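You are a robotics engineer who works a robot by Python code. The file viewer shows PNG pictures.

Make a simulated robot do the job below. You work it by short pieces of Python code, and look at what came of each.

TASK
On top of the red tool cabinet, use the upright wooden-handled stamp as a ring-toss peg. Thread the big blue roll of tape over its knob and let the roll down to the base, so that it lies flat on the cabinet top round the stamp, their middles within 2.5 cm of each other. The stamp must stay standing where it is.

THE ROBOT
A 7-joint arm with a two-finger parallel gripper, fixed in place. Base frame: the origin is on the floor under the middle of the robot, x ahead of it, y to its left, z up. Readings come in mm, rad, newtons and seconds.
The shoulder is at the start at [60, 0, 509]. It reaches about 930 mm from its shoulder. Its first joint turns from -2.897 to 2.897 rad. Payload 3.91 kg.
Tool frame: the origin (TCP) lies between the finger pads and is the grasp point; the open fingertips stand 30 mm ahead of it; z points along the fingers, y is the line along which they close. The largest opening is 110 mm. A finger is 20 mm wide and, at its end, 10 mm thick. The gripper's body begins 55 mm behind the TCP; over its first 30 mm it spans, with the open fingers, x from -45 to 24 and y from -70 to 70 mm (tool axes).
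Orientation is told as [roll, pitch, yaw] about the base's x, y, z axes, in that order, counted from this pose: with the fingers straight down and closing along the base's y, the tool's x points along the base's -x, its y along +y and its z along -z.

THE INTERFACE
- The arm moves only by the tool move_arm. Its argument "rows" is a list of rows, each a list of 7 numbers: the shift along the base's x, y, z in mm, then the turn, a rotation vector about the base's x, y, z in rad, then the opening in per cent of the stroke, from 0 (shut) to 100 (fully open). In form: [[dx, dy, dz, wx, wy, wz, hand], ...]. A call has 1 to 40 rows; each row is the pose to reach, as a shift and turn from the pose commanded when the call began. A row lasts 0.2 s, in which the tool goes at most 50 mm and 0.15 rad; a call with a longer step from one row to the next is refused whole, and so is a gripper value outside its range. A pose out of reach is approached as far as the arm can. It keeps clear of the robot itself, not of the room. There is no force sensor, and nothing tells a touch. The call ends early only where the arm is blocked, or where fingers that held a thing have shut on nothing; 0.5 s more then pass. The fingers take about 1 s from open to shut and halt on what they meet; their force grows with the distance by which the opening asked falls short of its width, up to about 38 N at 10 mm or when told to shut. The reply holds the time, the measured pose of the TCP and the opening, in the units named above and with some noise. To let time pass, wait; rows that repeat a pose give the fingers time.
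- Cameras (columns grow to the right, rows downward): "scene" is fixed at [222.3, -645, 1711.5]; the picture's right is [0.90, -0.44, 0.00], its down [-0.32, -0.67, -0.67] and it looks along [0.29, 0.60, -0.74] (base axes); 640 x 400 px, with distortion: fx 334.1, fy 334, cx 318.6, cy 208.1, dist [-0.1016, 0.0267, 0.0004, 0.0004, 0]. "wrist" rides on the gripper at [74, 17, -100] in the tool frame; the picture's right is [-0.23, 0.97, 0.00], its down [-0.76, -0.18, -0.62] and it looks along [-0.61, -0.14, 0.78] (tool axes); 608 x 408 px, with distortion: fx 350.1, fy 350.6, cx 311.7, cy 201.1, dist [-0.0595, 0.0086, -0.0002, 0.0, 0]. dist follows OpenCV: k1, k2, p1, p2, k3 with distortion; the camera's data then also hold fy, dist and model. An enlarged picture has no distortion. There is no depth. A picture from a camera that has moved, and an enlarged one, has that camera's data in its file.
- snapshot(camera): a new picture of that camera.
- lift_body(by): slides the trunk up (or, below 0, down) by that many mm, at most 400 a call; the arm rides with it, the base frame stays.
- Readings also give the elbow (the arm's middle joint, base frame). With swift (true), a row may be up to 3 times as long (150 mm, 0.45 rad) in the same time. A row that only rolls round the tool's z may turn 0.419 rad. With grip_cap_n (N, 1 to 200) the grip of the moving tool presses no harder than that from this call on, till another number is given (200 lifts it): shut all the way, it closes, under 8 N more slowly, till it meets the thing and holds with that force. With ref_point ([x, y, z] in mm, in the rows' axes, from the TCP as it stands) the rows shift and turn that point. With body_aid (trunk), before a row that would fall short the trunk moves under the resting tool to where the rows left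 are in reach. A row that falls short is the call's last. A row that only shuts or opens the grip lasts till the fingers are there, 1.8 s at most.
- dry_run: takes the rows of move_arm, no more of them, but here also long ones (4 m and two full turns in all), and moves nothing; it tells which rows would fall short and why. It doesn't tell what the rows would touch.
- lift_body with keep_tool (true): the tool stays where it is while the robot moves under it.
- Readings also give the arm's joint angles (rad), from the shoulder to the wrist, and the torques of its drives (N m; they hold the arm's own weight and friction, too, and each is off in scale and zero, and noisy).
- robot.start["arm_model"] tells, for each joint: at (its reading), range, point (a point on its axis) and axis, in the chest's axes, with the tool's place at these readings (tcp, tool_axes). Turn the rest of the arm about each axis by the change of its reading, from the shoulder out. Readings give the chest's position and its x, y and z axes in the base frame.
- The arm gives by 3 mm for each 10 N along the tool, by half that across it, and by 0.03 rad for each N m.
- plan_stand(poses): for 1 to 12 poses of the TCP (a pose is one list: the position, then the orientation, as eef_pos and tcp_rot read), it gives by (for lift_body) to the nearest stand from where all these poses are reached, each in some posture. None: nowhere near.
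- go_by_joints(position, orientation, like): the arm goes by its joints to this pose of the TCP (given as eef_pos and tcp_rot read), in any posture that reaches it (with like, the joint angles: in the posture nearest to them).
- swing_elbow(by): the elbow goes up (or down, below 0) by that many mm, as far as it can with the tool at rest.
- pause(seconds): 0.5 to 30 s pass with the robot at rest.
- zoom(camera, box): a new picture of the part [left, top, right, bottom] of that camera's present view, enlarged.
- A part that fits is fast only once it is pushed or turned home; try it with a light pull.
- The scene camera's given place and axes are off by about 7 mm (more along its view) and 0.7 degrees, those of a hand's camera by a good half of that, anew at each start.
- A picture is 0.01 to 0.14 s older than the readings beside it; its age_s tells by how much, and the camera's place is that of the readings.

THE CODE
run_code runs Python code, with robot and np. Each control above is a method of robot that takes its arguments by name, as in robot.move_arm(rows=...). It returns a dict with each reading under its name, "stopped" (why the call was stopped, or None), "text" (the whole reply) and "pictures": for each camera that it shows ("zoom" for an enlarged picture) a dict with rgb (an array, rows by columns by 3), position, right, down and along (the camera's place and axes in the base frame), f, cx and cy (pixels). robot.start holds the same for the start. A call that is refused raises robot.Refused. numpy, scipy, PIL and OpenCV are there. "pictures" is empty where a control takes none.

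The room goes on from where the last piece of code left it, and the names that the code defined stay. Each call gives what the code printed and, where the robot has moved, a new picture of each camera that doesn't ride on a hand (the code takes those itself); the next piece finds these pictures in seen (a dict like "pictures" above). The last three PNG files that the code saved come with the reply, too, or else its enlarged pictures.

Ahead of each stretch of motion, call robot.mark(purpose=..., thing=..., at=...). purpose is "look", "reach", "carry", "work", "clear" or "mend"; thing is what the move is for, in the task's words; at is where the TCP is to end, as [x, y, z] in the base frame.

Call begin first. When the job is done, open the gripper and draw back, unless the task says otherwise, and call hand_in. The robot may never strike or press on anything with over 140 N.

Request:
begin()

```text
The code runs in /workdir/runs/start0.
time_s: 0.0
eef_pos: [337.2, 27.7, 831.1]
tcp_rot: [0.0, 0.002, 0.001]
width: 110.0
joint angles: [-0.23, -0.194, -0.098, 1.417, -0.019, 1.916, 0.127]
joint torques: [-0.42, -3.74, -0.12, -8.01, -0.01, 0.09, 0.01]
elbow: [26.9, -11.3, 883.1]
trunk travel left (down, up): [-64.0, 126.0]
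chest position: [0.6, 0.1, 508.4]
chest axes: [[1.0, 0.0, -0.0004], [0.0, 1.0, -0.0012], [0.0004, 0.0012, 1.0]]
at 0 s; pictures: scene
```

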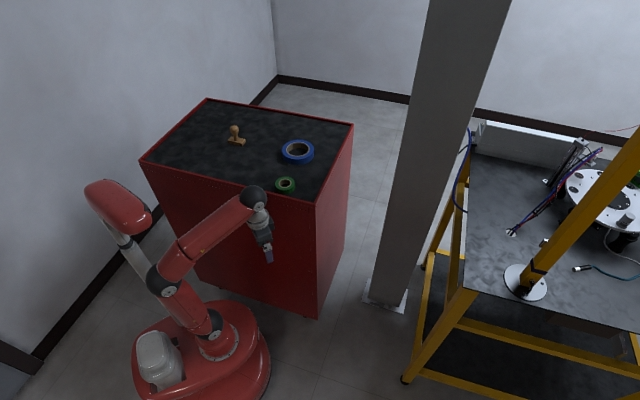

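```python
from PIL import Image
print(robot.start.keys())
print(robot.start['arm_model'])
for k,v in robot.start['pictures'].items():
    print(k,{a:b for a,b in v.items() if a!='rgb'})
z1=robot.zoom(camera='scene',box=[130,80,370,230])
z2=robot.zoom(camera='scene',box=[215,110,325,180])
w=robot.snapshot(camera='wrist')
for r in (z1,z2,w):
    for k,v in r['pictures'].items():
        print(k,v['rgb'].shape,{a:b for a,b in v.items() if a!='rgb'})
Image.fromarray(z1['pictures']['zoom']['rgb']).save('z1.png')
Image.fromarray(z2['pictures']['zoom']['rgb']).save('z2.png')
Image.fromarray(w['pictures']['wrist']['rgb']).save('w.png')
```

```text
dict_keys(['stopped', 'text', 'time_s', 'eef_pos', 'tcp_rot', 'width', 'joint angles', 'joint torques', 'elbow', 'trunk travel left (down, up)', 'chest position', 'chest axes', 'pictures', 'arm_model'])
{'at': [-0.23056, -0.19426, -0.09739, 1.41808, -0.0199, 1.91672, 0.12811], 'range': [[-2.86234, 2.86234], [-1.46608, 2.05949], [-2.56563, 2.56563], [0.03491, 2.56563], [-2.86234, 2.86234], [-2.00713, 2.00713], [-3.00197, 3.00197]], 'point': [[59.9, -0.4, -167.3], [59.8, -0.6, 0.2], [38.6, -5.7, 110.4], [26.3, -12.7, 374.9], [116.7, -1.8, 448.2], [336.0, 26.3, 528.0], [336.0, 26.4, 458.0]], 'axis': [[0.0004, 0.0012, -1.0], [-0.2285, 0.9736, 0.001], [-0.1883, -0.0452, 0.9811], [-0.1345, 0.9907, 0.0199], [0.9329, 0.1198, 0.3397], [-0.1278, 0.9918, 0.0012], [0.0004, 0.0012, -1.0]], 'slides': [False, False, False, False, False, False, False], 'tcp': [336.0, 26.6, 323.0], 'tool_axes': [[-1.0, 0.0, -0.0004], [0.0, 1.0, 0.0012], [0.0004, 0.0012, -1.0]]}
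scene {'position': array([ 222.3, -645. , 1711.5]), 'right': array([ 0.9002, -0.4354,  0.    ]), 'down': array([-0.3241, -0.6701, -0.6678]), 'along': array([ 0.2908,  0.6012, -0.7443]), 'f': 334.1, 'cx': 318.6, 'cy': 208.1, 'fy': 334.0, 'dist': array([-0.1016,  0.0267,  0.0004,  0.0004,  0.    ]), 'model': 'radial', 'age_s': 0.103}
wrist {'position': array([262.5,  47. , 931.7]), 'right': array([2.266e-01, 9.740e-01, 1.000e-04]), 'down': array([ 0.7617, -0.1773,  0.6233]), 'along': array([ 0.6071, -0.1411, -0.782 ]), 'f': 350.1, 'cx': 311.7, 'cy': 201.1, 'fy': 350.6, 'dist': array([-0.0595,  0.0086, -0.0002,  0.    ,  0.    ]), 'model': 'radial', 'age_s': 0.104}
zoom (397, 640, 3) {'position': array([ 222.3, -645. , 1711.5]), 'right': array([ 0.9002, -0.4354,  0.    ]), 'down': array([-0.3241, -0.6701, -0.6678]), 'along': array([ 0.2908,  0.6012, -0.7443]), 'f': 844.3, 'cx': 503.7, 'cy': 339.6, 'age_s': 0.103}
zoom (397, 640, 3) {'position': array([ 222.3, -645. , 1711.5]), 'right': array([ 0.9002, -0.4354,  0.    ]), 'down': array([-0.3241, -0.6701, -0.6678]), 'along': array([ 0.2908,  0.6012, -0.7443]), 'f': 1841.4, 'cx': 593.2, 'cy': 551.5, 'age_s': 0.103}
wrist (408, 608, 3) {'position': array([262.5,  47. , 931.7]), 'right': array([2.266e-01, 9.740e-01, 1.000e-04]), 'down': array([ 0.7617, -0.1773,  0.6233]), 'along': array([ 0.6071, -0.1411, -0.782 ]), 'f': 350.1, 'cx': 311.7, 'cy': 201.1, 'fy': 350.6, 'dist': array([-0.0595,  0.0086, -0.0002,  0.    ,  0.    ]), 'model': 'radial', 'age_s': 0.104}
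at 0 s; pictures: z1.png, z2.png, w.png
```

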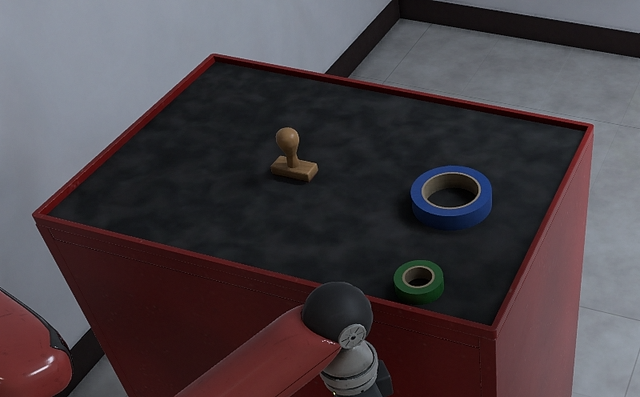

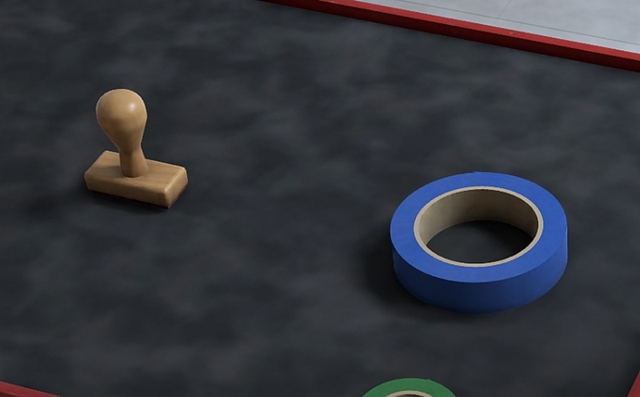

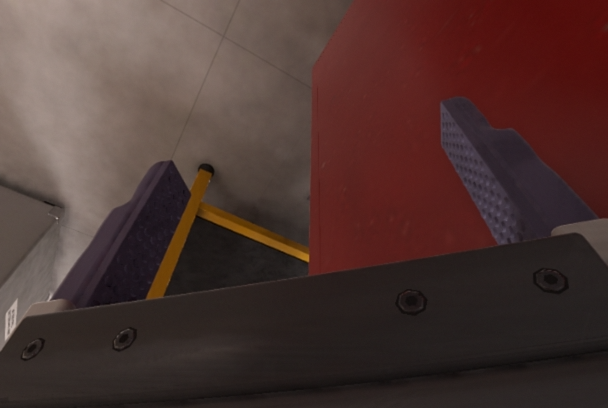

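```python
import cv2
def ray(p,u,v):
    K=np.array([[p['f'],0,p['cx']],[0,p.get('fy',p['f']),p['cy']],[0,0,1.]])
    d=np.array(p.get('dist',np.zeros(5)),float)
    x,y=cv2.undistortPointsIter(np.array([[[u,v]]],float),K,d,None,None,(3,100,1e-9))[0,0]
    r=np.array(p['right'])*x+np.array(p['down'])*y+np.array(p['along'])
    return np.array(p['position'],float),r/np.linalg.norm(r)
def atz(p,u,v,z):
    o,r=ray(p,u,v); return o+r*(z-o[2])/r[2]
def proj(p,P):
    P=np.atleast_2d(np.array(P,float))-p['position']
    C=np.stack([P@p['right'],P@p['down'],P@p['along']],1)
    K=np.array([[p['f'],0,p['cx']],[0,p.get('fy',p['f']),p['cy']],[0,0,1.]])
    d=np.array(p.get('dist',np.zeros(5)),float)
    return cv2.projectPoints(C,np.zeros(3),np.zeros(3),K,d)[0][:,0]
def tri(*rs):
    A=np.zeros((3,3));b=np.zeros(3)
    for o,r in rs:
        M=np.eye(3)-np.outer(r,r);A+=M;b+=M@o
    P=np.linalg.solve(A,b)
    return P,[np.linalg.norm(np.cross(P-o,r)) for o,r in rs]
np.set_printoptions(precision=3,suppress=True)
S=robot.start['pictures']['scene'];W0=w['pictures']['wrist'];Z1=z1['pictures']['zoom'];Z2=z2['pictures']['zoom']
z3=robot.zoom(camera='scene',box=[260,260,380,335])['pictures']['zoom']
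Image.fromarray(z3['rgb']).save('z3.png')
for uv in [(313,68),(311,170),(309,270)]:
    print(ray(W0,*uv))
for zz in (700,750,800,850,900,950,1000):
    print(zz,[atz(Z1,*uv,zz)[:2] for uv in [(496,335),(593,125),(213,55),(34,216)]],atz(Z2,479,226,zz+25),atz(Z2,136,185,zz))
```

```text
(array([262.5,  47. , 931.7]), array([ 0.295, -0.065, -0.953]))
(array([262.5,  47. , 931.7]), array([ 0.537, -0.127, -0.834]))
(array([262.5,  47. , 931.7]), array([ 0.741, -0.18 , -0.647]))
700 [array([610.637, 186.45 ]), array([1046.888,  632.172]), array([ 397.837, 1258.383]), array([-32.01 , 827.994])] [682.682 531.159 725.   ] [440.349 749.158 700.   ]
750 [array([591.441, 145.35 ]), array([1006.128,  569.039]), array([ 389.16 , 1164.296]), array([-19.439, 755.181])] [659.348 471.546 775.   ] [429.571 680.243 750.   ]
800 [array([572.245, 104.25 ]), array([965.367, 505.907]), array([ 380.483, 1070.209]), array([ -6.868, 682.369])] [636.014 411.933 825.   ] [418.792 611.328 800.   ]
850 [array([553.048,  63.151]), array([924.606, 442.774]), array([371.806, 976.121]), array([  5.702, 609.557])] [612.68  352.321 875.   ] [408.014 542.412 850.   ]
900 [array([533.852,  22.051]), array([883.846, 379.641]), array([363.129, 882.034]), array([ 18.273, 536.744])] [589.345 292.708 925.   ] [397.235 473.497 900.   ]
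950 [array([514.656, -19.049]), array([843.085, 316.509]), array([354.452, 787.947]), array([ 30.844, 463.932])] [566.011 233.095 975.   ] [386.457 404.581 950.   ]
1000 [array([495.46 , -60.149]), array([802.324, 253.376]), array([345.775, 693.86 ]), array([ 43.415, 391.12 ])] [ 542.677  173.483 1025.   ] [ 375.678  335.666 1000.   ]
at 0 s; pictures: z3.png
```

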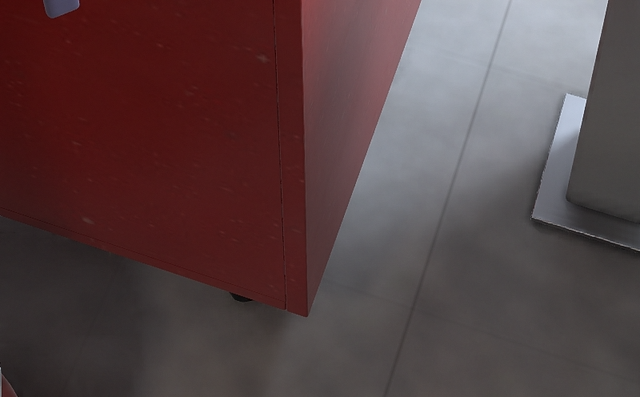

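```python
def zavg(cam,box,n=4):
    ps=[robot.zoom(camera=cam,box=box)['pictures']['zoom'] for i in range(n)]
    p=dict(ps[0]);p['rgb']=np.mean([q['rgb'] for q in ps],0).astype(np.uint8);return p
ZR=zavg('scene',[272,135,322,167]);ZS=zavg('scene',[212,119,262,151]);ZC=zavg('scene',[268,170,332,210])
def sv(p,n,g=0.7,s=1.5):
    a=(255*(p['rgb']/255.)**g).astype(np.uint8)
    Image.fromarray(cv2.resize(a,None,fx=s,fy=s,interpolation=cv2.INTER_CUBIC)).save(n)
sv(ZR,'zr.png',s=1);sv(ZS,'zs.png',s=1);sv(ZC,'zc.png',s=1)
print(ZR['f'],ZS['f'])
print(tri(ray(z3,307,317),ray(W0,313,67)))
```

```text
4083.8 3981.2
(array([524.548, -11.704,  70.95 ]), [np.float64(2.380646119771077), np.float64(2.3806461197709483)])
at 0 s; pictures: zr.png, zs.png, zc.png
```

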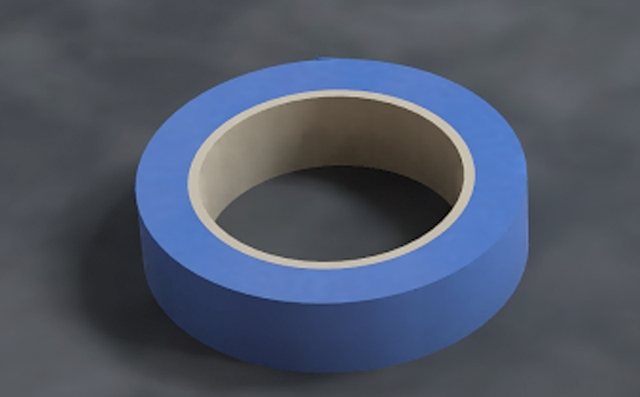

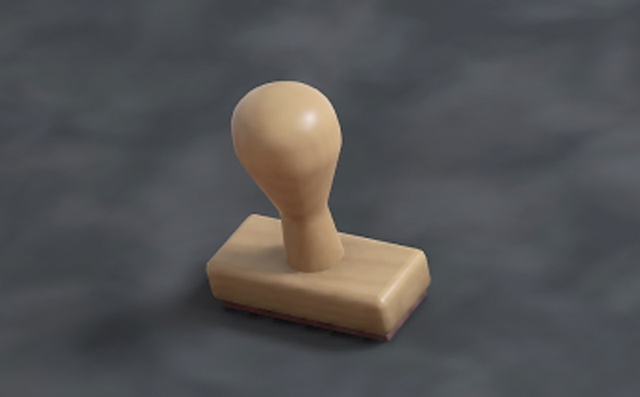

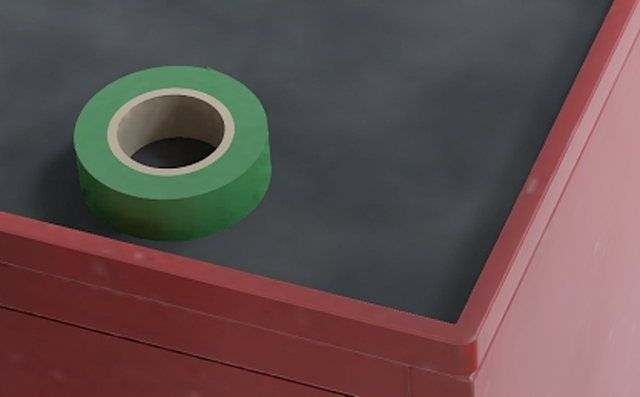

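```python
for zz in (920,930,940): print('corner',atz(ZC,475,345,zz))
def circ(P):
    P=np.array(P)[:,:2];A=np.c_[2*P,np.ones(len(P))];s=np.linalg.lstsq(A,(P**2).sum(1),rcond=None)[0]
    r=np.sqrt(s[2]+s[0]**2+s[1]**2);return s[:2],r,np.std(np.linalg.norm(P-s[:2],axis=1))
for H in (905,920,935):
    print('H',H)
    print(' outer',circ([atz(ZR,u,v,H+27) for u,v in [(135,186),(527,178),(331,58),(325,303)]]))
    print(' inner',circ([atz(ZR,u,v,H+27) for u,v in [(199,182),(464,175),(332,96),(330,261)]]))
    a=atz(ZR,325,303,H+27)
    for h in (22,24,26,28,30): print('  ',h,proj(ZR,a-[0,0,h]))
    c=[atz(ZS,u,v,H) for u,v in [(222,308),(388,343),(427,296)]]
    print(' rubber',c,np.linalg.norm(c[0]-c[1]),np.linalg.norm(c[2]-c[1]),(c[0]+c[2])/2)
    for hb in (14,17,20):
        c=[atz(ZS,u,v,H+hb) for u,v in [(206,266),(384,303),(427,251),(250,213)]]
        print(' top',hb,np.linalg.norm(c[0]-c[1]),np.linalg.norm(c[2]-c[1]),np.mean(c,0),np.degrees(np.arctan2(*(c[1]-c[0])[1::-1])))
    for hk in (55,60,65,70): print(' knob',atz(ZS,287,133,H+hk), np.linalg.norm(atz(ZS,232,133,H+hk)-atz(ZS,342,133,H+hk)))
```

```text
corner [529.128  11.62  920.   ]
corner [525.252   3.324 930.   ]
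corner [521.375  -4.972 940.   ]
H 905
 outer (array([586.066, 285.441]), np.float64(59.67046707479947), np.float64(0.02210051116321008))
 inner (array([586.123, 285.316]), np.float64(40.27649595359409), np.float64(0.08158334833880226))
   22 [[328.573 359.809]]
   24 [[328.887 364.925]]
   26 [[329.199 370.029]]
   28 [[329.511 375.12 ]]
   30 [[329.822 380.199]]
 rubber [array([364.99 , 470.485, 905.   ]), array([408.73, 428.67, 905.  ]), array([427.779, 447.29 , 905.   ])] 60.51185816212716 26.637447829751498 [396.385 458.887 905.   ]
 top 14 64.48182772099655 29.566614378146294 [397.703 463.806 919.   ] -43.653781190661554
 top 17 64.23773247410313 29.454690285863265 [397.039 459.609 922.   ] -43.65378119066155
 top 20 63.99363722720991 29.34276619358004 [396.375 455.412 925.   ] -43.65378119066165
 knob [399.1   475.253 960.   ] 35.482452755290446
 knob [397.923 467.799 965.   ] 35.24637522531511
 knob [396.747 460.346 970.   ] 35.01029769533982
 knob [395.571 452.893 975.   ] 34.77422016536438
H 920
 outer (array([579.066, 267.537]), np.float64(58.52222203808014), np.float64(0.021675228716230253))
 inner (array([579.122, 267.413]), np.float64(39.5014511308757), np.float64(0.08001343143685209))
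   22 [[328.641 360.914]]
   24 [[328.96  366.128]]
   26 [[329.279 371.329]]
   28 [[329.596 376.517]]
   30 [[329.913 381.692]]
 rubber [array([362.336, 449.738, 920.   ]), array([405.263, 408.701, 920.   ]), array([423.957, 426.974, 920.   ])] 59.38640512749355 26.142021025726294 [393.147 438.356 920.   ]
 top 14 63.2613514865297 29.006993916730313 [394.383 442.819 934.   ] -43.65378119066159
 top 17 63.01725623963632 28.895069824447084 [393.719 438.622 937.   ] -43.65378119066155
 top 20 62.7731609927429 28.783145732163895 [393.055 434.425 940.   ] -43.65378119066153
 knob [395.571 452.893 975.   ] 34.77422016536438
 knob [394.395 445.439 980.   ] 34.5381426353891
 knob [393.218 437.986 985.   ] 34.30206510541386
 knob [392.042 430.532 990.   ] 34.06598757543853
H 935
 outer (array([572.066, 249.632]), np.float64(57.37397700136302), np.float64(0.02124994626918493))
 inner (array([572.121, 249.511]), np.float64(38.72640630817265), np.float64(0.07844351453488102))
   22 [[328.711 362.063]]
   24 [[329.037 367.378]]
   26 [[329.361 372.68 ]]
   28 [[329.685 377.968]]
   30 [[330.008 383.243]]
 rubber [array([359.682, 428.991, 935.   ]), array([401.795, 388.732, 935.   ]), array([420.136, 406.659, 935.   ])] 58.26095209285999 25.64659422170109 [389.909 417.825 935.   ]
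 top 14 62.04087525206289 28.44737345531437 [391.063 421.833 949.   ] -43.65378119066159
 top 17 61.79678000516951 28.335449363031103 [390.399 417.635 952.   ] -43.65378119066155
 top 20 61.552684758276136 28.223525270747874 [389.735 413.438 955.   ] -43.653781190661505
 knob [392.042 430.532 990.   ] 34.06598757543853
 knob [390.866 423.079 995.   ] 33.82991004546309
 knob [ 389.689  415.625 1000.   ] 33.593832515487804
 knob [ 388.513  408.172 1005.   ] 33.357754985512464
at 0 s; pictures: none, as the robot has not moved
```

```python
F1=zavg('wrist',[380,80,608,270]);F2=zavg('wrist',[0,140,240,330])
sv(F1,'f1.png',0.55,1);sv(F2,'f2.png',0.55,1)
G=zavg('scene',[215,180,315,275]);sv(G,'g.png',0.6,1.5)
print(F1['rgb'].shape,F2['rgb'].shape)
```

```text
(410, 608, 3) (410, 608, 3)
at 0 s; pictures: f1.png, f2.png, g.png
```

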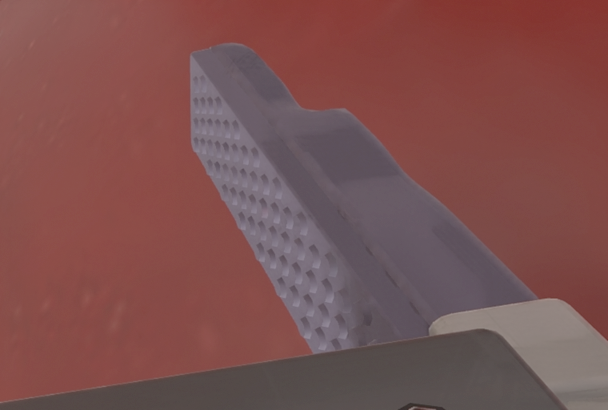

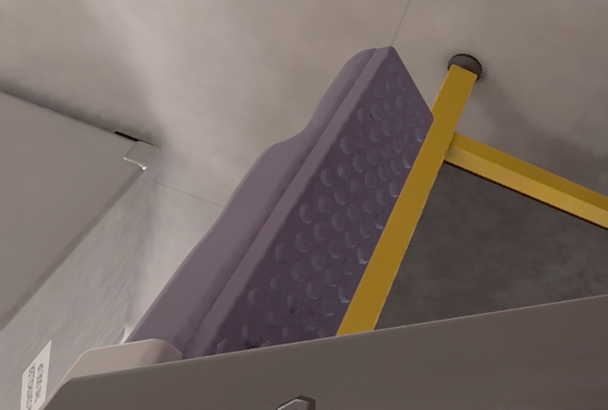

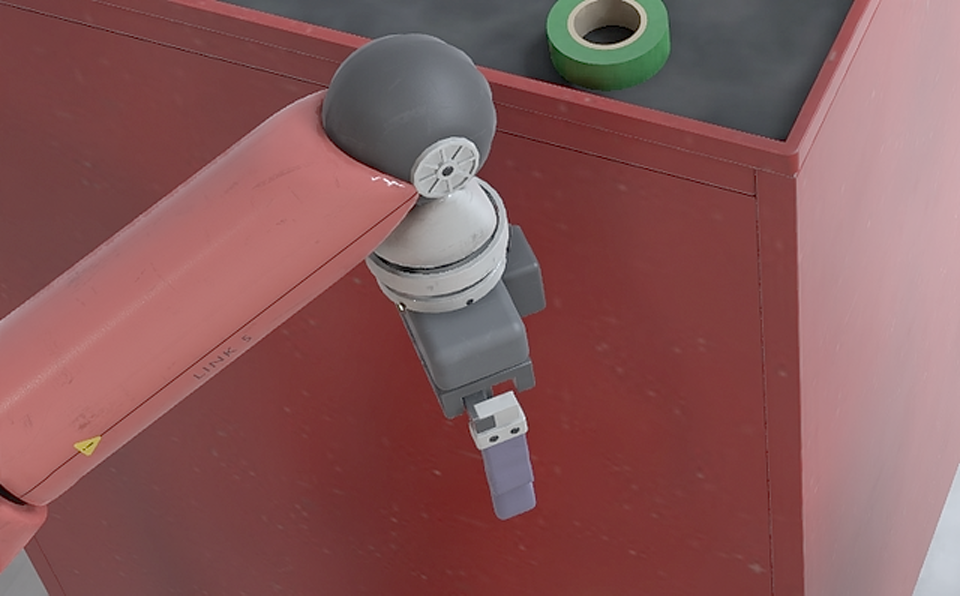

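```python
from scipy.spatial.transform import Rotation as Rot
R0=np.diag([-1.,1,-1])
def Rof(rpy): return Rot.from_euler('xyz',rpy).as_matrix()@R0
def rpyof(R): return Rot.from_matrix(R@R0.T).as_euler('xyz')
st=robot.start;Rs=Rof(st['tcp_rot']);Ps=np.array(st['eef_pos'])
def toolplane(p,u,v,ax,val,R=Rs,P=Ps):
    o,r=ray(p,u,v);o=R.T@(o-P);r=R.T@r;return o+r*(val-o[ax])/r[ax]
for uv in [(192,53),(240,44),(262,58),(303,108),(345,109),(402,170),(460,217),(537,298)]: print('f1',uv,toolplane(F1,*uv,0,10))
print(toolplane(F1,192,148,0,-10),toolplane(F1,313,352,0,-10))
for uv in [(393,46),(360,50),(300,135),(265,150),(212,228),(130,340),(215,350)]: print('f2',uv,toolplane(F2,*uv,0,10))
print(toolplane(F2,433,118,0,-10))
print(proj(G,[Ps+Rs@np.array(q) for q in [(10,-65,30),(-10,-65,30),(0,0,-205)]])*1.5)
am=st['arm_model'];q0=np.array(am['at']);PT=np.array(am['point']);AX=np.array(am['axis']);RG=np.array(am['range'])
def fk(q,cz=508.4):
    R=np.eye(3);t=np.zeros(3);pts=[]
    for i in range(7):
        pts.append(R@PT[i]+t)
        Ri=Rot.from_rotvec(AX[i]/np.linalg.norm(AX[i])*(q[i]-q0[i])).as_matrix()
        t=t+R@(PT[i]-Ri@PT[i]);R=R@Ri
    c=np.array([0.6,0.1,cz])
    return R@np.array(am['tcp'])+t+c,R@np.array(am['tool_axes']).T,np.array(pts)+c
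for e in (0.035,0.2,0.3,0.4,0.5,0.6,0.8):
    q=q0.copy();q[3]=e;_,_,p=fk(q);print(e,np.linalg.norm(p[5]-p[1]))
```

```text
f1 (192, 53) [10.    56.924 31.052]
f1 (240, 44) [10.    65.545 30.551]
f1 (262, 58) [10.    66.943 23.311]
f1 (303, 108) [10.    66.358  4.027]
f1 (345, 109) [10.    71.502  1.356]
f1 (402, 170) [ 10.     71.09  -16.435]
f1 (460, 217) [ 10.     72.21  -27.842]
f1 (537, 298) [ 10.     71.797 -42.725]
[-10.     56.466  29.424] [-10.     56.707 -28.456]
f2 (393, 46) [ 10.    -58.68   29.571]
f2 (360, 50) [ 10.    -66.902  30.964]
f2 (300, 135) [ 10.    -67.966   2.201]
f2 (265, 150) [ 10.    -73.82   -0.495]
f2 (212, 228) [ 10.    -73.441 -20.04 ]
f2 (130, 340) [ 10.    -74.087 -41.081]
f2 (215, 350) [ 10.    -58.438 -45.124]
[-10.    -59.122  29.968]
[[488.596 496.635]
 [524.811 482.515]
 [400.793  94.3  ]]
0.035 721.2708366329629
0.2 724.0490849293103
0.3 723.3394109023201
0.4 720.8246224800115
0.5 716.5110353853944
0.6 710.4094838941162
0.8 692.9082535689788
at 0 s; pictures: none, as the robot has not moved
```

```python
from scipy.optimize import least_squares
K3=np.array([0,0,1.])
def az(d): d=np.radians(d);return np.array([np.cos(d),np.sin(d),0])
def Rtool(psi,th):
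    f=az(psi);t=np.radians(th);z=np.sin(t)*f-np.cos(t)*K3;x=np.cos(t)*f+np.sin(t)*K3
    return np.stack([x,np.cross(z,x),z],1)
def ik(P,R,qi,cz=634.4,q3=0):
    def f(q):
        p,r,_=fk(q,cz);return np.r_[p-P,200*Rot.from_matrix(r@R.T).as_rotvec(),2*(q[2]-q3)]
    s=least_squares(f,np.clip(qi,RG[:,0]+.01,RG[:,1]-.01),bounds=(RG[:,0],RG[:,1]));return s.x,np.linalg.norm(s.fun[:6])
def clear(q,cz=634.4,d0=505/2**.5,top=960):
    _,_,p=fk(q,cz);a=(p[4]-p[5]);a/=np.linalg.norm(a)
    def dist(X):
        u=d0-X@az(45);v=X[:,2]-top
        return np.where((u<0)&(v<0),np.maximum(u,v),np.hypot(np.maximum(u,0),np.maximum(v,0))).min()
    return round(dist(p[5]+np.linspace(0,345,40)[:,None]*a)),round(dist(p[3][None])),round(np.linalg.norm(p[5]-p[1]))
def grasp_pose(C,psi,th,low=6,rr=46.5):
    # C: centre of the ring's underside; lowest finger corner 'low' above it
    R=Rtool(psi,th);corner=np.array(C)-rr*R[:,1]+low*K3
    return corner-R@np.array([-10,0,30.]),R
H=950;Cr=np.array([567,252,H]);Cs=np.array([385,420,H])
for th in (25,30,35,40):
    for psi in (50,70,85):
        P,R=grasp_pose(Cr,psi,th);q,e=ik(P,R,[-.4,.4,0,.6,0,1.5,2.3]);P2=P+45*K3;q2,e2=ik(P2,R,q)
        print('pick',th,psi,q,round(e,1),clear(q),round(e2,1),clear(q2))
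    for psi in (112,118,124):
        P,R=grasp_pose(Cs,psi,th);q,e=ik(P,R,[-.7,.4,0,.6,0,1.5,2.]);P2=P+25*K3;q2,e2=ik(P2,R,q)
        print('place',th,psi,q,round(e,1),clear(q),round(e2,1),clear(q2))
```

```text
pick 25 50 [-0.478  0.432 -0.     0.586  0.164  1.717  2.804] 0.0 (109, 133, 711) 16.2 (85, 93, 724)
pick 25 70 [-0.403  0.46   0.     0.537  0.324  1.824  2.455] 0.0 (106, 129, 714) 18.6 (89, 99, 724)
pick 25 85 [-0.354  0.574  0.     0.327  0.434  2.007  2.244] 0.0 (80, 101, 723) 25.1 (92, 103, 724)
place 25 112 [-0.792  0.352  0.     0.716  0.417  1.865  2.144] 0.0 (122, 151, 701) 0.4 (101, 111, 720)
place 25 118 [-0.775  0.386  0.     0.662  0.447  1.928  2.051] 0.0 (114, 139, 706) 4.6 (95, 109, 719)
place 25 124 [-0.76   0.428  0.     0.592  0.475  1.999  1.965] 0.0 (103, 125, 711) 9.9 (94, 111, 718)
pick 30 50 [-0.462  0.322 -0.     0.793  0.2    1.542  2.774] 0.0 (131, 170, 694) 3.3 (89, 96, 724)
pick 30 70 [-0.373  0.361  0.     0.731  0.386  1.677  2.407] 0.0 (127, 162, 700) 7.6 (91, 101, 724)
pick 30 85 [-0.319  0.449  0.     0.587  0.497  1.846  2.177] 0.0 (110, 139, 711) 16.1 (90, 103, 724)
place 30 112 [-0.754  0.299  0.     0.828  0.497  1.782  2.105] 0.0 (130, 170, 690) 0.0 (123, 142, 709)
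place 30 118 [-0.736  0.337  0.     0.771  0.529  1.854  2.015] 0.0 (122, 157, 696) 0.0 (109, 124, 715)
place 30 124 [-0.721  0.382  0.     0.699  0.558  1.931  1.934] 0.0 (112, 141, 703) 2.2 (89, 106, 719)
pick 35 50 [-0.445  0.239 -0.     0.949  0.243  1.393  2.74 ] 0.0 (142, 199, 675) 0.0 (138, 155, 711)
pick 35 70 [-0.343  0.289  0.     0.876  0.457  1.558  2.356] 0.0 (138, 187, 684) 0.0 (122, 135, 719)
pick 35 85 [-0.284  0.38   0.     0.737  0.573  1.745  2.125] 0.0 (123, 163, 699) 6.8 (90, 105, 724)
place 35 112 [-0.716  0.254  0.     0.928  0.579  1.71   2.059] 0.0 (134, 187, 678) 0.0 (134, 165, 697)
place 35 118 [-0.697  0.296  0.     0.867  0.612  1.79   1.975] 0.0 (126, 172, 686) 0.0 (122, 147, 705)
place 35 124 [-0.682  0.345  0.     0.793  0.641  1.874  1.898] 0.0 (116, 154, 694) 0.0 (106, 126, 713)
pick 40 50 [-0.429  0.169 -0.     1.082  0.294  1.256  2.698] 0.0 (147, 224, 657) 0.0 (158, 193, 692)
pick 40 70 [-0.313  0.23   0.     0.999  0.535  1.455  2.297] 0.0 (142, 208, 669) 0.0 (147, 174, 703)
pick 40 85 [-0.25   0.327  0.     0.858  0.654  1.663  2.07 ] 0.0 (130, 181, 687) 0.0 (114, 132, 720)
place 40 112 [-0.679  0.215  0.     1.02   0.664  1.648  2.008] 0.0 (134, 201, 666) 0.0 (139, 184, 685)
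place 40 118 [-0.66   0.261  0.     0.955  0.697  1.735  1.929] 0.0 (127, 185, 675) 0.0 (129, 165, 694)
place 40 124 [-0.646  0.314  0.     0.879  0.725  1.826  1.859] 0.0 (117, 166, 684) 0.0 (115, 144, 703)
at 0 s; pictures: none, as the robot has not moved
```

```python
robot.mark(purpose='reach',thing='big blue roll of tape',at=[337,28,957])
cur=robot.lift_body(by=126);print(cur['text'])
G2=zavg('scene',[205,150,315,250]);sv(G2,'g.png',0.6,1.5)
W1=robot.snapshot(camera='wrist')['pictures']['wrist'];sv(W1,'w.png',0.7,1.5)
P1=np.array(cur['eef_pos']);R1=Rof(cur['tcp_rot'])
print(proj(G2,[P1+R1@np.array(q) for q in [(10,-65,30),(-10,-65,30),(0,0,-205)]])*1.5,G2['f'],G['f'])
```

```text
time_s: 2.1
eef_pos: [336.5, 29.2, 957.4]
tcp_rot: [0.0, 0.002, 0.001]
width: 110.0
joint angles: [-0.23, -0.194, -0.096, 1.417, -0.021, 1.918, 0.129]
joint torques: [-0.52, -3.31, -0.05, -8.28, 0.01, 0.15, 0.05]
elbow: [26.6, -14.8, 1011.6]
trunk travel left (down, up): [-190.0, 0.0]
chest position: [0.4, 0.8, 634.4]
chest axes: [[1.0, 0.0, -0.0004], [0.0, 1.0, -0.0012], [0.0004, 0.0012, 1.0]]
[[486.011 508.929]
 [523.777 495.116]
 [388.591  63.472]] 1305.2 1377.0
at 2 s; pictures: scene, g.png, w.png
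```

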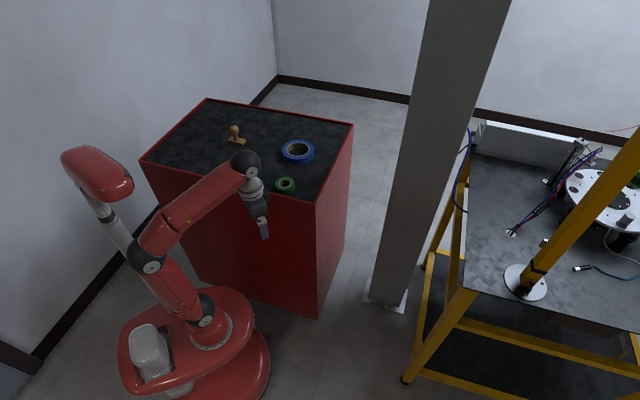

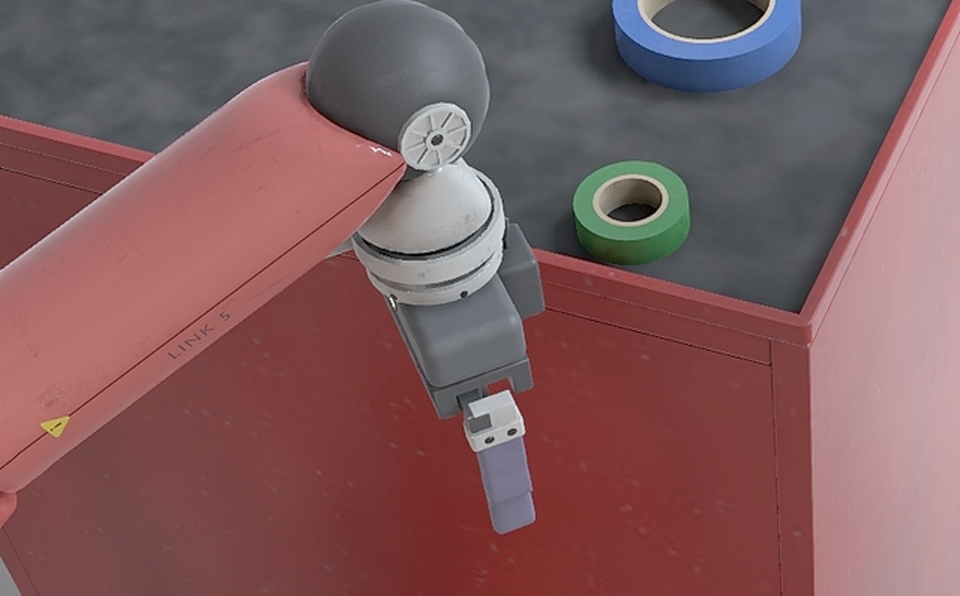

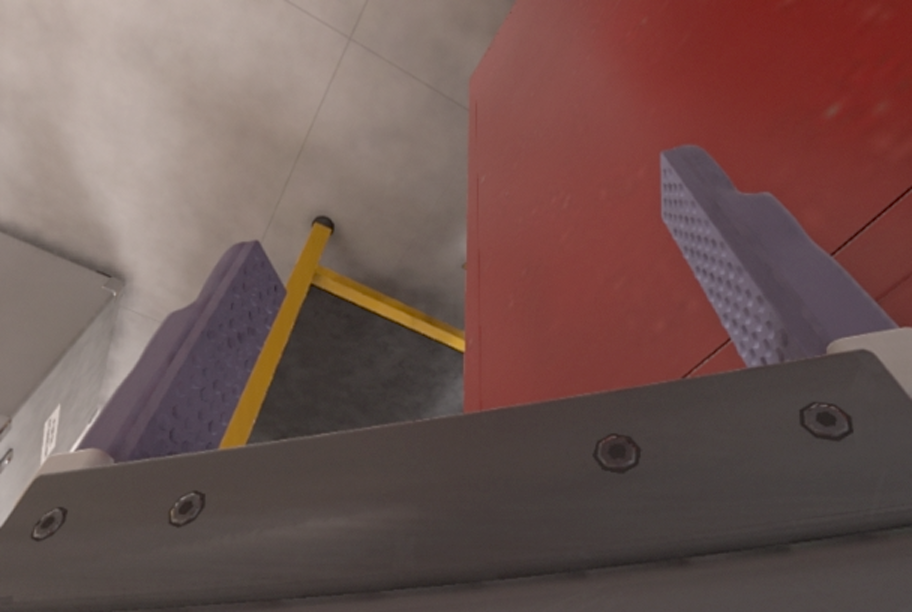

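```python
def rows_from(poses,P0,R0_):
    return [[*(P-P0),*Rot.from_matrix(R@R0_.T).as_rotvec(),h] for P,R,h in poses]
def slerp(Ra,Rb,s): return Rot.from_rotvec(s*Rot.from_matrix(Rb@Ra.T).as_rotvec()).as_matrix()@Ra
def ss(t): t=np.clip(t,0,1);return t*t*(3-2*t)
def bez(ps,t):
    ps=[np.array(p,float) for p in ps]
    while len(ps)>1: ps=[a+(b-a)*t for a,b in zip(ps,ps[1:])]
    return ps[0]
def check(poses,q):
    for P,R,h in poses:
        q,e=ik(P,R,q);tips=np.array([P+R@np.array([a,b*(h*.55+12),30]) for a in(-10,10) for b in(-1,1)])
        print(P.round(0),q.round(2),round(e,1),clear(q),'tipz',tips[:,2].min().round(),'x+y',(tips[:,0]+tips[:,1]).max().round())
H=959;Cr=np.array([564,243,H]);Cs=np.array([386,408,H])
Pa,Ra=grasp_pose(Cr-12*az(65),65,50,low=72)
N=20;poses=[]
for i in range(1,N+1):
    t=i/N;s=0.5*t+0.5*ss(t)
    poses.append((bez([P1,P1+[0,0,95],[430,150,1070],Pa],s),slerp(R1,Ra,0.4*t+0.6*ss(t)),100-60*ss(t*1.5)))
check(poses,np.array(cur['joint angles']))
rows=rows_from(poses,P1,R1);rows=[[float(a) for a in r] for r in rows]
print(robot.dry_run(rows=rows)['text'])
```

```text
[337.  29. 965.] [-0.09 -0.17 -0.    1.38  0.02  1.95  0.15] 0.0 (232, 340, 605) tipz 934.0 x+y 445.0
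[338.  31. 975.] [-0.07 -0.15 -0.    1.33  0.06  1.99  0.2 ] 0.0 (240, 334, 614) tipz 941.0 x+y 449.0
[339.  33. 985.] [-0.76 -0.17 -0.54  1.29  0.01  2.01  0.41] 4.4 (248, 350, 621) tipz 950.0 x+y 455.0
[343.  37. 996.] [-1.08 -0.2  -0.77  1.26  0.    2.01  0.58] 10.5 (254, 358, 627) tipz 958.0 x+y 462.0
[ 347.   43. 1006.] [-1.33 -0.25 -0.94  1.22  0.    2.01  0.77] 14.8 (260, 361, 634) tipz 967.0 x+y 472.0
[ 353.   51. 1016.] [-1.55 -0.29 -1.06  1.17 -0.    2.01  0.97] 16.7 (263, 359, 643) tipz 976.0 x+y 484.0
[ 361.   60. 1026.] [-1.73 -0.33 -1.15  1.11 -0.    2.01  1.17] 15.9 (264, 351, 652) tipz 985.0 x+y 498.0
[ 370.   72. 1034.] [-1.9  -0.36 -1.23  1.04 -0.    2.01  1.36] 12.7 (262, 338, 662) tipz 993.0 x+y 515.0
[ 381.   86. 1042.] [-2.05 -0.38 -1.31  0.97 -0.01  2.01  1.54] 7.5 (257, 320, 673) tipz 1001.0 x+y 535.0
[ 393.  100. 1048.] [-2.22 -0.43 -1.35  0.88 -0.06  2.01  1.74] 1.1 (247, 299, 684) tipz 1008.0 x+y 560.0
[ 406.  116. 1053.] [-2.43 -0.63 -1.03  0.85 -0.44  2.01  2.11] 0.1 (220, 267, 687) tipz 1014.0 x+y 588.0
[ 420.  133. 1056.] [-2.58 -0.73 -0.85  0.84 -0.69  2.01  2.34] 0.1 (193, 236, 689) tipz 1019.0 x+y 617.0
[ 433.  149. 1059.] [-2.7  -0.8  -0.72  0.84 -0.91  2.01  2.53] 0.0 (165, 207, 689) tipz 1023.0 x+y 647.0
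[ 447.  165. 1061.] [-2.8  -0.86 -0.61  0.85 -1.11  2.01  2.68] 0.0 (139, 182, 688) tipz 1026.0 x+y 676.0
[ 460.  181. 1061.] [-2.86 -0.89 -0.56  0.86 -1.23  1.98  2.79] 0.0 (121, 166, 686) tipz 1028.0 x+y 704.0
[ 473.  195. 1061.] [-2.86 -0.89 -0.6   0.87 -1.24  1.9   2.87] 0.0 (117, 164, 685) tipz 1029.0 x+y 730.0
[ 484.  208. 1061.] [-2.86 -0.89 -0.64  0.89 -1.25  1.84  2.95] 0.0 (112, 163, 683) tipz 1030.0 x+y 753.0
[ 494.  220. 1060.] [-2.82 -0.86 -0.75  0.9  -1.16  1.73  3.  ] 0.1 (118, 173, 682) tipz 1031.0 x+y 772.0
[ 503.  229. 1059.] [-2.73 -0.77 -0.96  0.9  -0.94  1.58  3.  ] 0.1 (137, 197, 681) tipz 1031.0 x+y 789.0
[ 510.  237. 1058.] [-2.69 -0.71 -1.09  0.9  -0.81  1.49  3.  ] 0.1 (145, 208, 681) tipz 1031.0 x+y 802.0
would fall short: row 3, 4, 5, 6, 7, 8, 9, 10, 11, 12, 13 (row 3: joint 6 at its end (1 is at the shoulder); short by 5.0 mm and 0.035 rad; another posture of the arm reaches the last pose; with body_aid the robot looks for a place from which the rows are in reach)
at 2 s; pictures: scene
```

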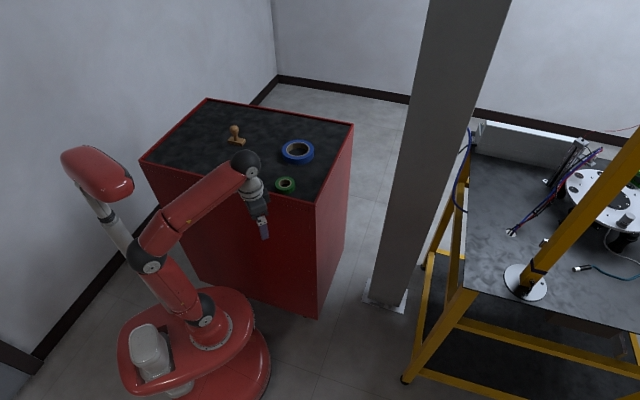

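```python
N=20;poses=[]
for i in range(1,N+1):
    t=i/N;s=0.5*t+0.5*ss(t);u=0.3*t+0.7*ss(t)
    th=50*(1-(1-t)**1.6);ps=5+60*u;yaw=180-115*u
    R=Rot.from_rotvec(np.radians(th)*az(ps-90)).as_matrix()@Rtool(yaw,0)
    poses.append((bez([P1,P1+[0,0,115],[430,130,1075],Pa],s),R,100-60*ss(t*1.5)))
check(poses,np.array(cur['joint angles']))
rows=rows_from(poses,P1,R1);rows=[[float(a) for a in r] for r in rows]
print(max(Rot.from_matrix(a[1]@b[1].T).magnitude() for a,b in zip(poses,poses[1:])))
print(robot.dry_run(rows=rows)['text'])
```

```text
[337.  29. 967.] [-0.11 -0.22 -0.    1.41 -0.    1.88  0.15] 0.0 (238, 352, 598) tipz 936.0 x+y 447.0
[338.  30. 978.] [-0.11 -0.23  0.    1.39  0.    1.85  0.21] 0.0 (251, 357, 602) tipz 945.0 x+y 452.0
[339.  32. 990.] [-0.11 -0.25  0.    1.37  0.01  1.82  0.29] 0.0 (264, 361, 606) tipz 955.0 x+y 459.0
[ 343.   36. 1002.] [-0.11 -0.25  0.    1.34  0.03  1.79  0.38] 0.0 (275, 362, 611) tipz 964.0 x+y 467.0
[ 347.   41. 1014.] [-0.11 -0.25  0.    1.31  0.05  1.76  0.5 ] 0.0 (283, 362, 617) tipz 973.0 x+y 476.0
[ 353.   48. 1026.] [-0.11 -0.25  0.    1.28  0.09  1.74  0.62] 0.0 (290, 361, 623) tipz 981.0 x+y 487.0
[ 361.   56. 1036.] [-0.11 -0.24  0.    1.25  0.12  1.71  0.76] 0.0 (293, 358, 628) tipz 989.0 x+y 499.0
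[ 370.   67. 1044.] [-0.11 -0.22  0.    1.23  0.17  1.68  0.9 ] 0.0 (294, 354, 633) tipz 996.0 x+y 514.0
[ 381.   79. 1052.] [-0.11 -0.2   0.    1.2   0.21  1.64  1.05] 0.0 (292, 348, 637) tipz 1004.0 x+y 534.0
[ 393.   93. 1057.] [-0.12 -0.18  0.    1.18  0.26  1.61  1.21] 0.0 (287, 341, 641) tipz 1010.0 x+y 557.0
[ 406.  108. 1061.] [-0.13 -0.15  0.    1.16  0.31  1.58  1.36] 0.0 (280, 333, 645) tipz 1015.0 x+y 582.0
[ 420.  124. 1064.] [-0.14 -0.12  0.    1.14  0.36  1.55  1.51] 0.0 (271, 324, 648) tipz 1018.0 x+y 609.0
[ 433.  140. 1065.] [-0.15 -0.08  0.    1.11  0.41  1.52  1.66] 0.0 (260, 313, 652) tipz 1021.0 x+y 638.0
[ 447.  157. 1066.] [-0.17 -0.04  0.    1.09  0.46  1.49  1.8 ] 0.0 (249, 301, 656) tipz 1023.0 x+y 667.0
[ 460.  173. 1065.] [-0.18 -0.    0.    1.06  0.51  1.48  1.93] 0.0 (236, 288, 660) tipz 1025.0 x+y 695.0
[ 473.  189. 1064.] [-0.2   0.04 -0.    1.03  0.55  1.46  2.05] 0.0 (224, 275, 664) tipz 1027.0 x+y 721.0
[ 484.  203. 1063.] [-0.21  0.08 -0.    1.    0.58  1.45  2.15] 0.0 (213, 262, 668) tipz 1029.0 x+y 746.0
[ 494.  216. 1061.] [-0.22  0.12 -0.    0.97  0.61  1.44  2.25] 0.0 (202, 249, 673) tipz 1030.0 x+y 768.0
[ 503.  228. 1059.] [-0.23  0.15 -0.    0.94  0.63  1.44  2.32] 0.0 (192, 237, 677) tipz 1031.0 x+y 787.0
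[ 510.  237. 1058.] [-0.24  0.18 -0.    0.9   0.64  1.44  2.37] 0.0 (184, 227, 681) tipz 1031.0 x+y 802.0
0.15943841079898718
every row is in reach
at 2 s; pictures: scene
```

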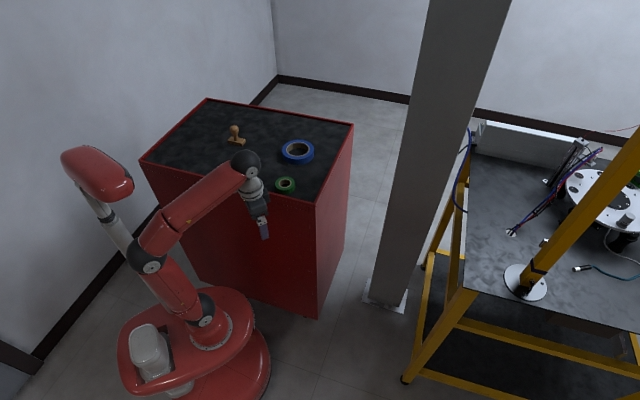

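```python
N=22;poses=[]
for i in range(1,N+1):
    t=i/N;s=0.5*t+0.5*ss(t);u=0.3*t+0.7*ss(t)
    th=50*(1-(1-t)**1.6);ps=5+60*u;yaw=180-115*u
    R=Rot.from_rotvec(np.radians(th)*az(ps-90)).as_matrix()@Rtool(yaw,0)
    poses.append((bez([P1,P1+[-5,-5,145],[425,125,1080],Pa],s),R,100-60*ss(t*1.5)))
cmd=[P1.copy(),R1.copy()]
def mk(poses): return [[float(a) for a in r] for r in rows_from(poses,*cmd)]
def go(poses,**k):
    global cur,cmd
    cur=robot.move_arm(rows=mk(poses),**k);print(cur['text'],cur['stopped'])
    cmd=[poses[-1][0].copy(),poses[-1][1].copy()]
    print('err',np.array(cur['eef_pos'])-cmd[0],Rot.from_matrix(Rof(cur['tcp_rot'])@cmd[1].T).as_rotvec())
def wavg(n=4):
    rs=[robot.snapshot(camera='wrist') for i in range(n)];ps=[r['pictures']['wrist'] for r in rs]
    p=dict(ps[0]);p['rgb']=np.mean([q['rgb'] for q in ps],0).astype(np.uint8)
    for k in ('position','right','down','along'): p[k]=np.mean([q[k] for q in ps],0)
    return p
d=robot.dry_run(rows=mk(poses))['text'];print(d)
if 'every row' in d:
    robot.mark(purpose='reach',thing='big blue roll of tape',at=Pa.tolist())
    go(poses)
    W2=wavg();sv(W2,'w.png',0.7,1.5);c2=cur
    G3=zavg('scene',[205,90,335,180]);sv(G3,'g.png',0.6,1.5)
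```

```text
every row is in reach
time_s: 7.5
eef_pos: [510.2, 235.2, 1058.9]
tcp_rot: [-0.003, 0.873, -2.011]
width: 46.3
joint angles: [-0.166, 0.182, 0.093, 0.901, 0.627, 1.443, 2.381]
joint torques: [-0.13, -10.39, -0.41, -8.33, 0.63, -0.47, 0.05]
elbow: [165.4, 18.9, 995.8]
joints allow a turn about the tool's z of: [0.524, -5.411]
trunk travel left (down, up): [-190.0, 0.0]
chest position: [0.1, 1.7, 633.5]
chest axes: [[1.0, 0.0, -0.0015], [0.0, 1.0, -0.0016], [0.0015, 0.0016, 1.0]] None
err [ 0.411 -1.574  0.956] [ 0.001  0.002 -0.002]
at 8 s; pictures: scene, w.png, g.png
```

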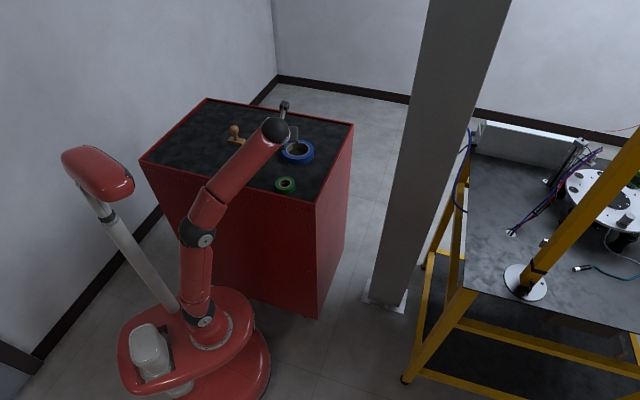

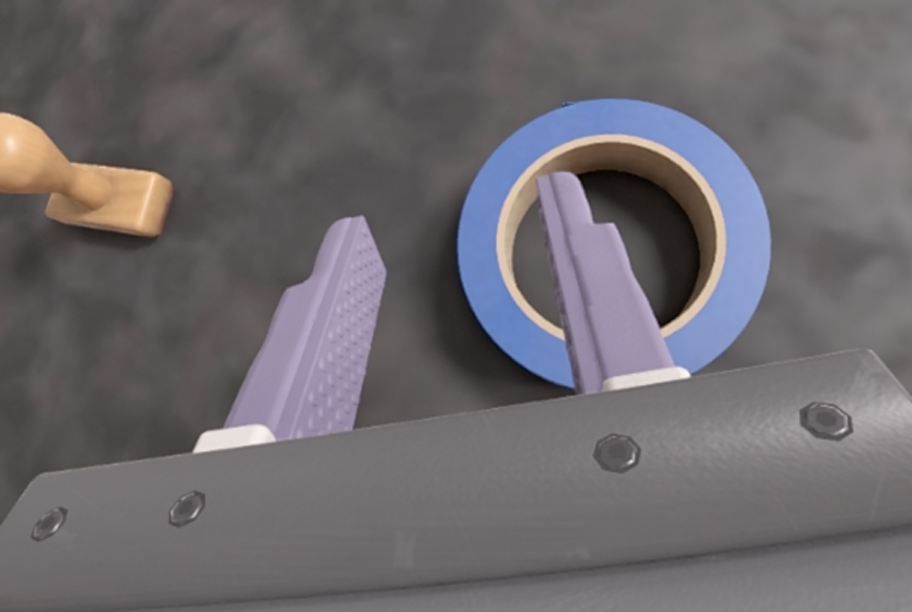

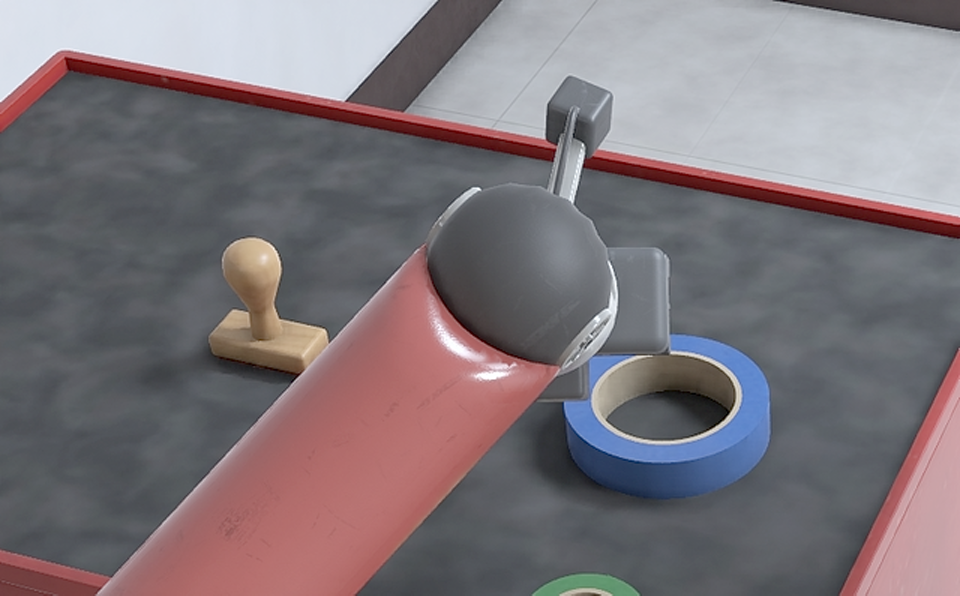

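```python
from scipy.ndimage import map_coordinates
P2=np.array(c2['eef_pos']);R2=Rof(c2['tcp_rot'])
def blue_edges(p,C,z,r0,r1,sign,angs=range(0,360,4)):
    a=p['rgb'].astype(float);b=a[...,2]-a[...,0];out=[]
    rs=np.linspace(r0,r1,81)
    for an in angs:
        uv=proj(p,np.array([C[0],C[1],z])+rs[:,None]*az(an))
        if uv.min()<1 or uv[:,0].max()>a.shape[1]-2 or uv[:,1].max()>a.shape[0]-2: continue
        v=map_coordinates(b,[uv[:,1],uv[:,0]],order=1)
        if sign>0: v=v[::-1];uv=uv[::-1]
        hi,lo=v[:8].mean(),v[-8:].mean()
        if hi<55 or lo>12: continue
        m=(hi+lo)/2;i=np.argmax(v<m);f=(v[i-1]-m)/(v[i-1]-v[i]);out.append([*(uv[i-1]+f*(uv[i]-uv[i-1])),an])
    return np.array(out)
c,r,_=circ([atz(W2,u/1.5,v/1.5,985) for u,v in [(458,250),(771,240),(610,98),(540,376)]]);print(c,r)
eo=blue_edges(W2,c,985,r-4,r+4,-1);ei=blue_edges(W2,c,985,r*.735-2.5,r*.735+2.5,1)
for z in (975,980,985,990,995):
    print(z,circ([atz(W2,u,v,z) for u,v,_ in eo]),circ([atz(W2,u,v,z) for u,v,_ in ei]),len(eo),len(ei))
F3=zavg('wrist',[180,95,440,270]);sv(F3,'f3.png',0.8,1.5)
F4=zavg('wrist',[0,65,150,165]);sv(F4,'f4.png',0.9,1)
```

```text
[560.978 242.654] 57.90100630197806
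975 (array([563.283, 245.093]), np.float64(60.783818627973496), np.float64(0.1398762801712271)) (array([563.257, 245.125]), np.float64(44.509504246303955), np.float64(0.06822433396453481)) 79 78
980 (array([562.037, 244.061]), np.float64(59.30417357860483), np.float64(0.13647130743094288)) (array([562.012, 244.092]), np.float64(43.42602069600308), np.float64(0.06656356634124176)) 79 78
985 (array([560.791, 243.029]), np.float64(57.824528529239906), np.float64(0.13306633469066728)) (array([560.767, 243.059]), np.float64(42.34253714570048), np.float64(0.06490279871796145)) 79 78
990 (array([559.545, 241.997]), np.float64(56.34488347987326), np.float64(0.12966136195038794)) (array([559.521, 242.026]), np.float64(41.25905359540133), np.float64(0.06324203109466575)) 79 78
995 (array([558.299, 240.965]), np.float64(54.86523843050423), np.float64(0.12625638921011068)) (array([558.276, 240.994]), np.float64(40.17557004510409), np.float64(0.06158126347138251)) 79 78
at 8 s; pictures: f3.png, f4.png
```

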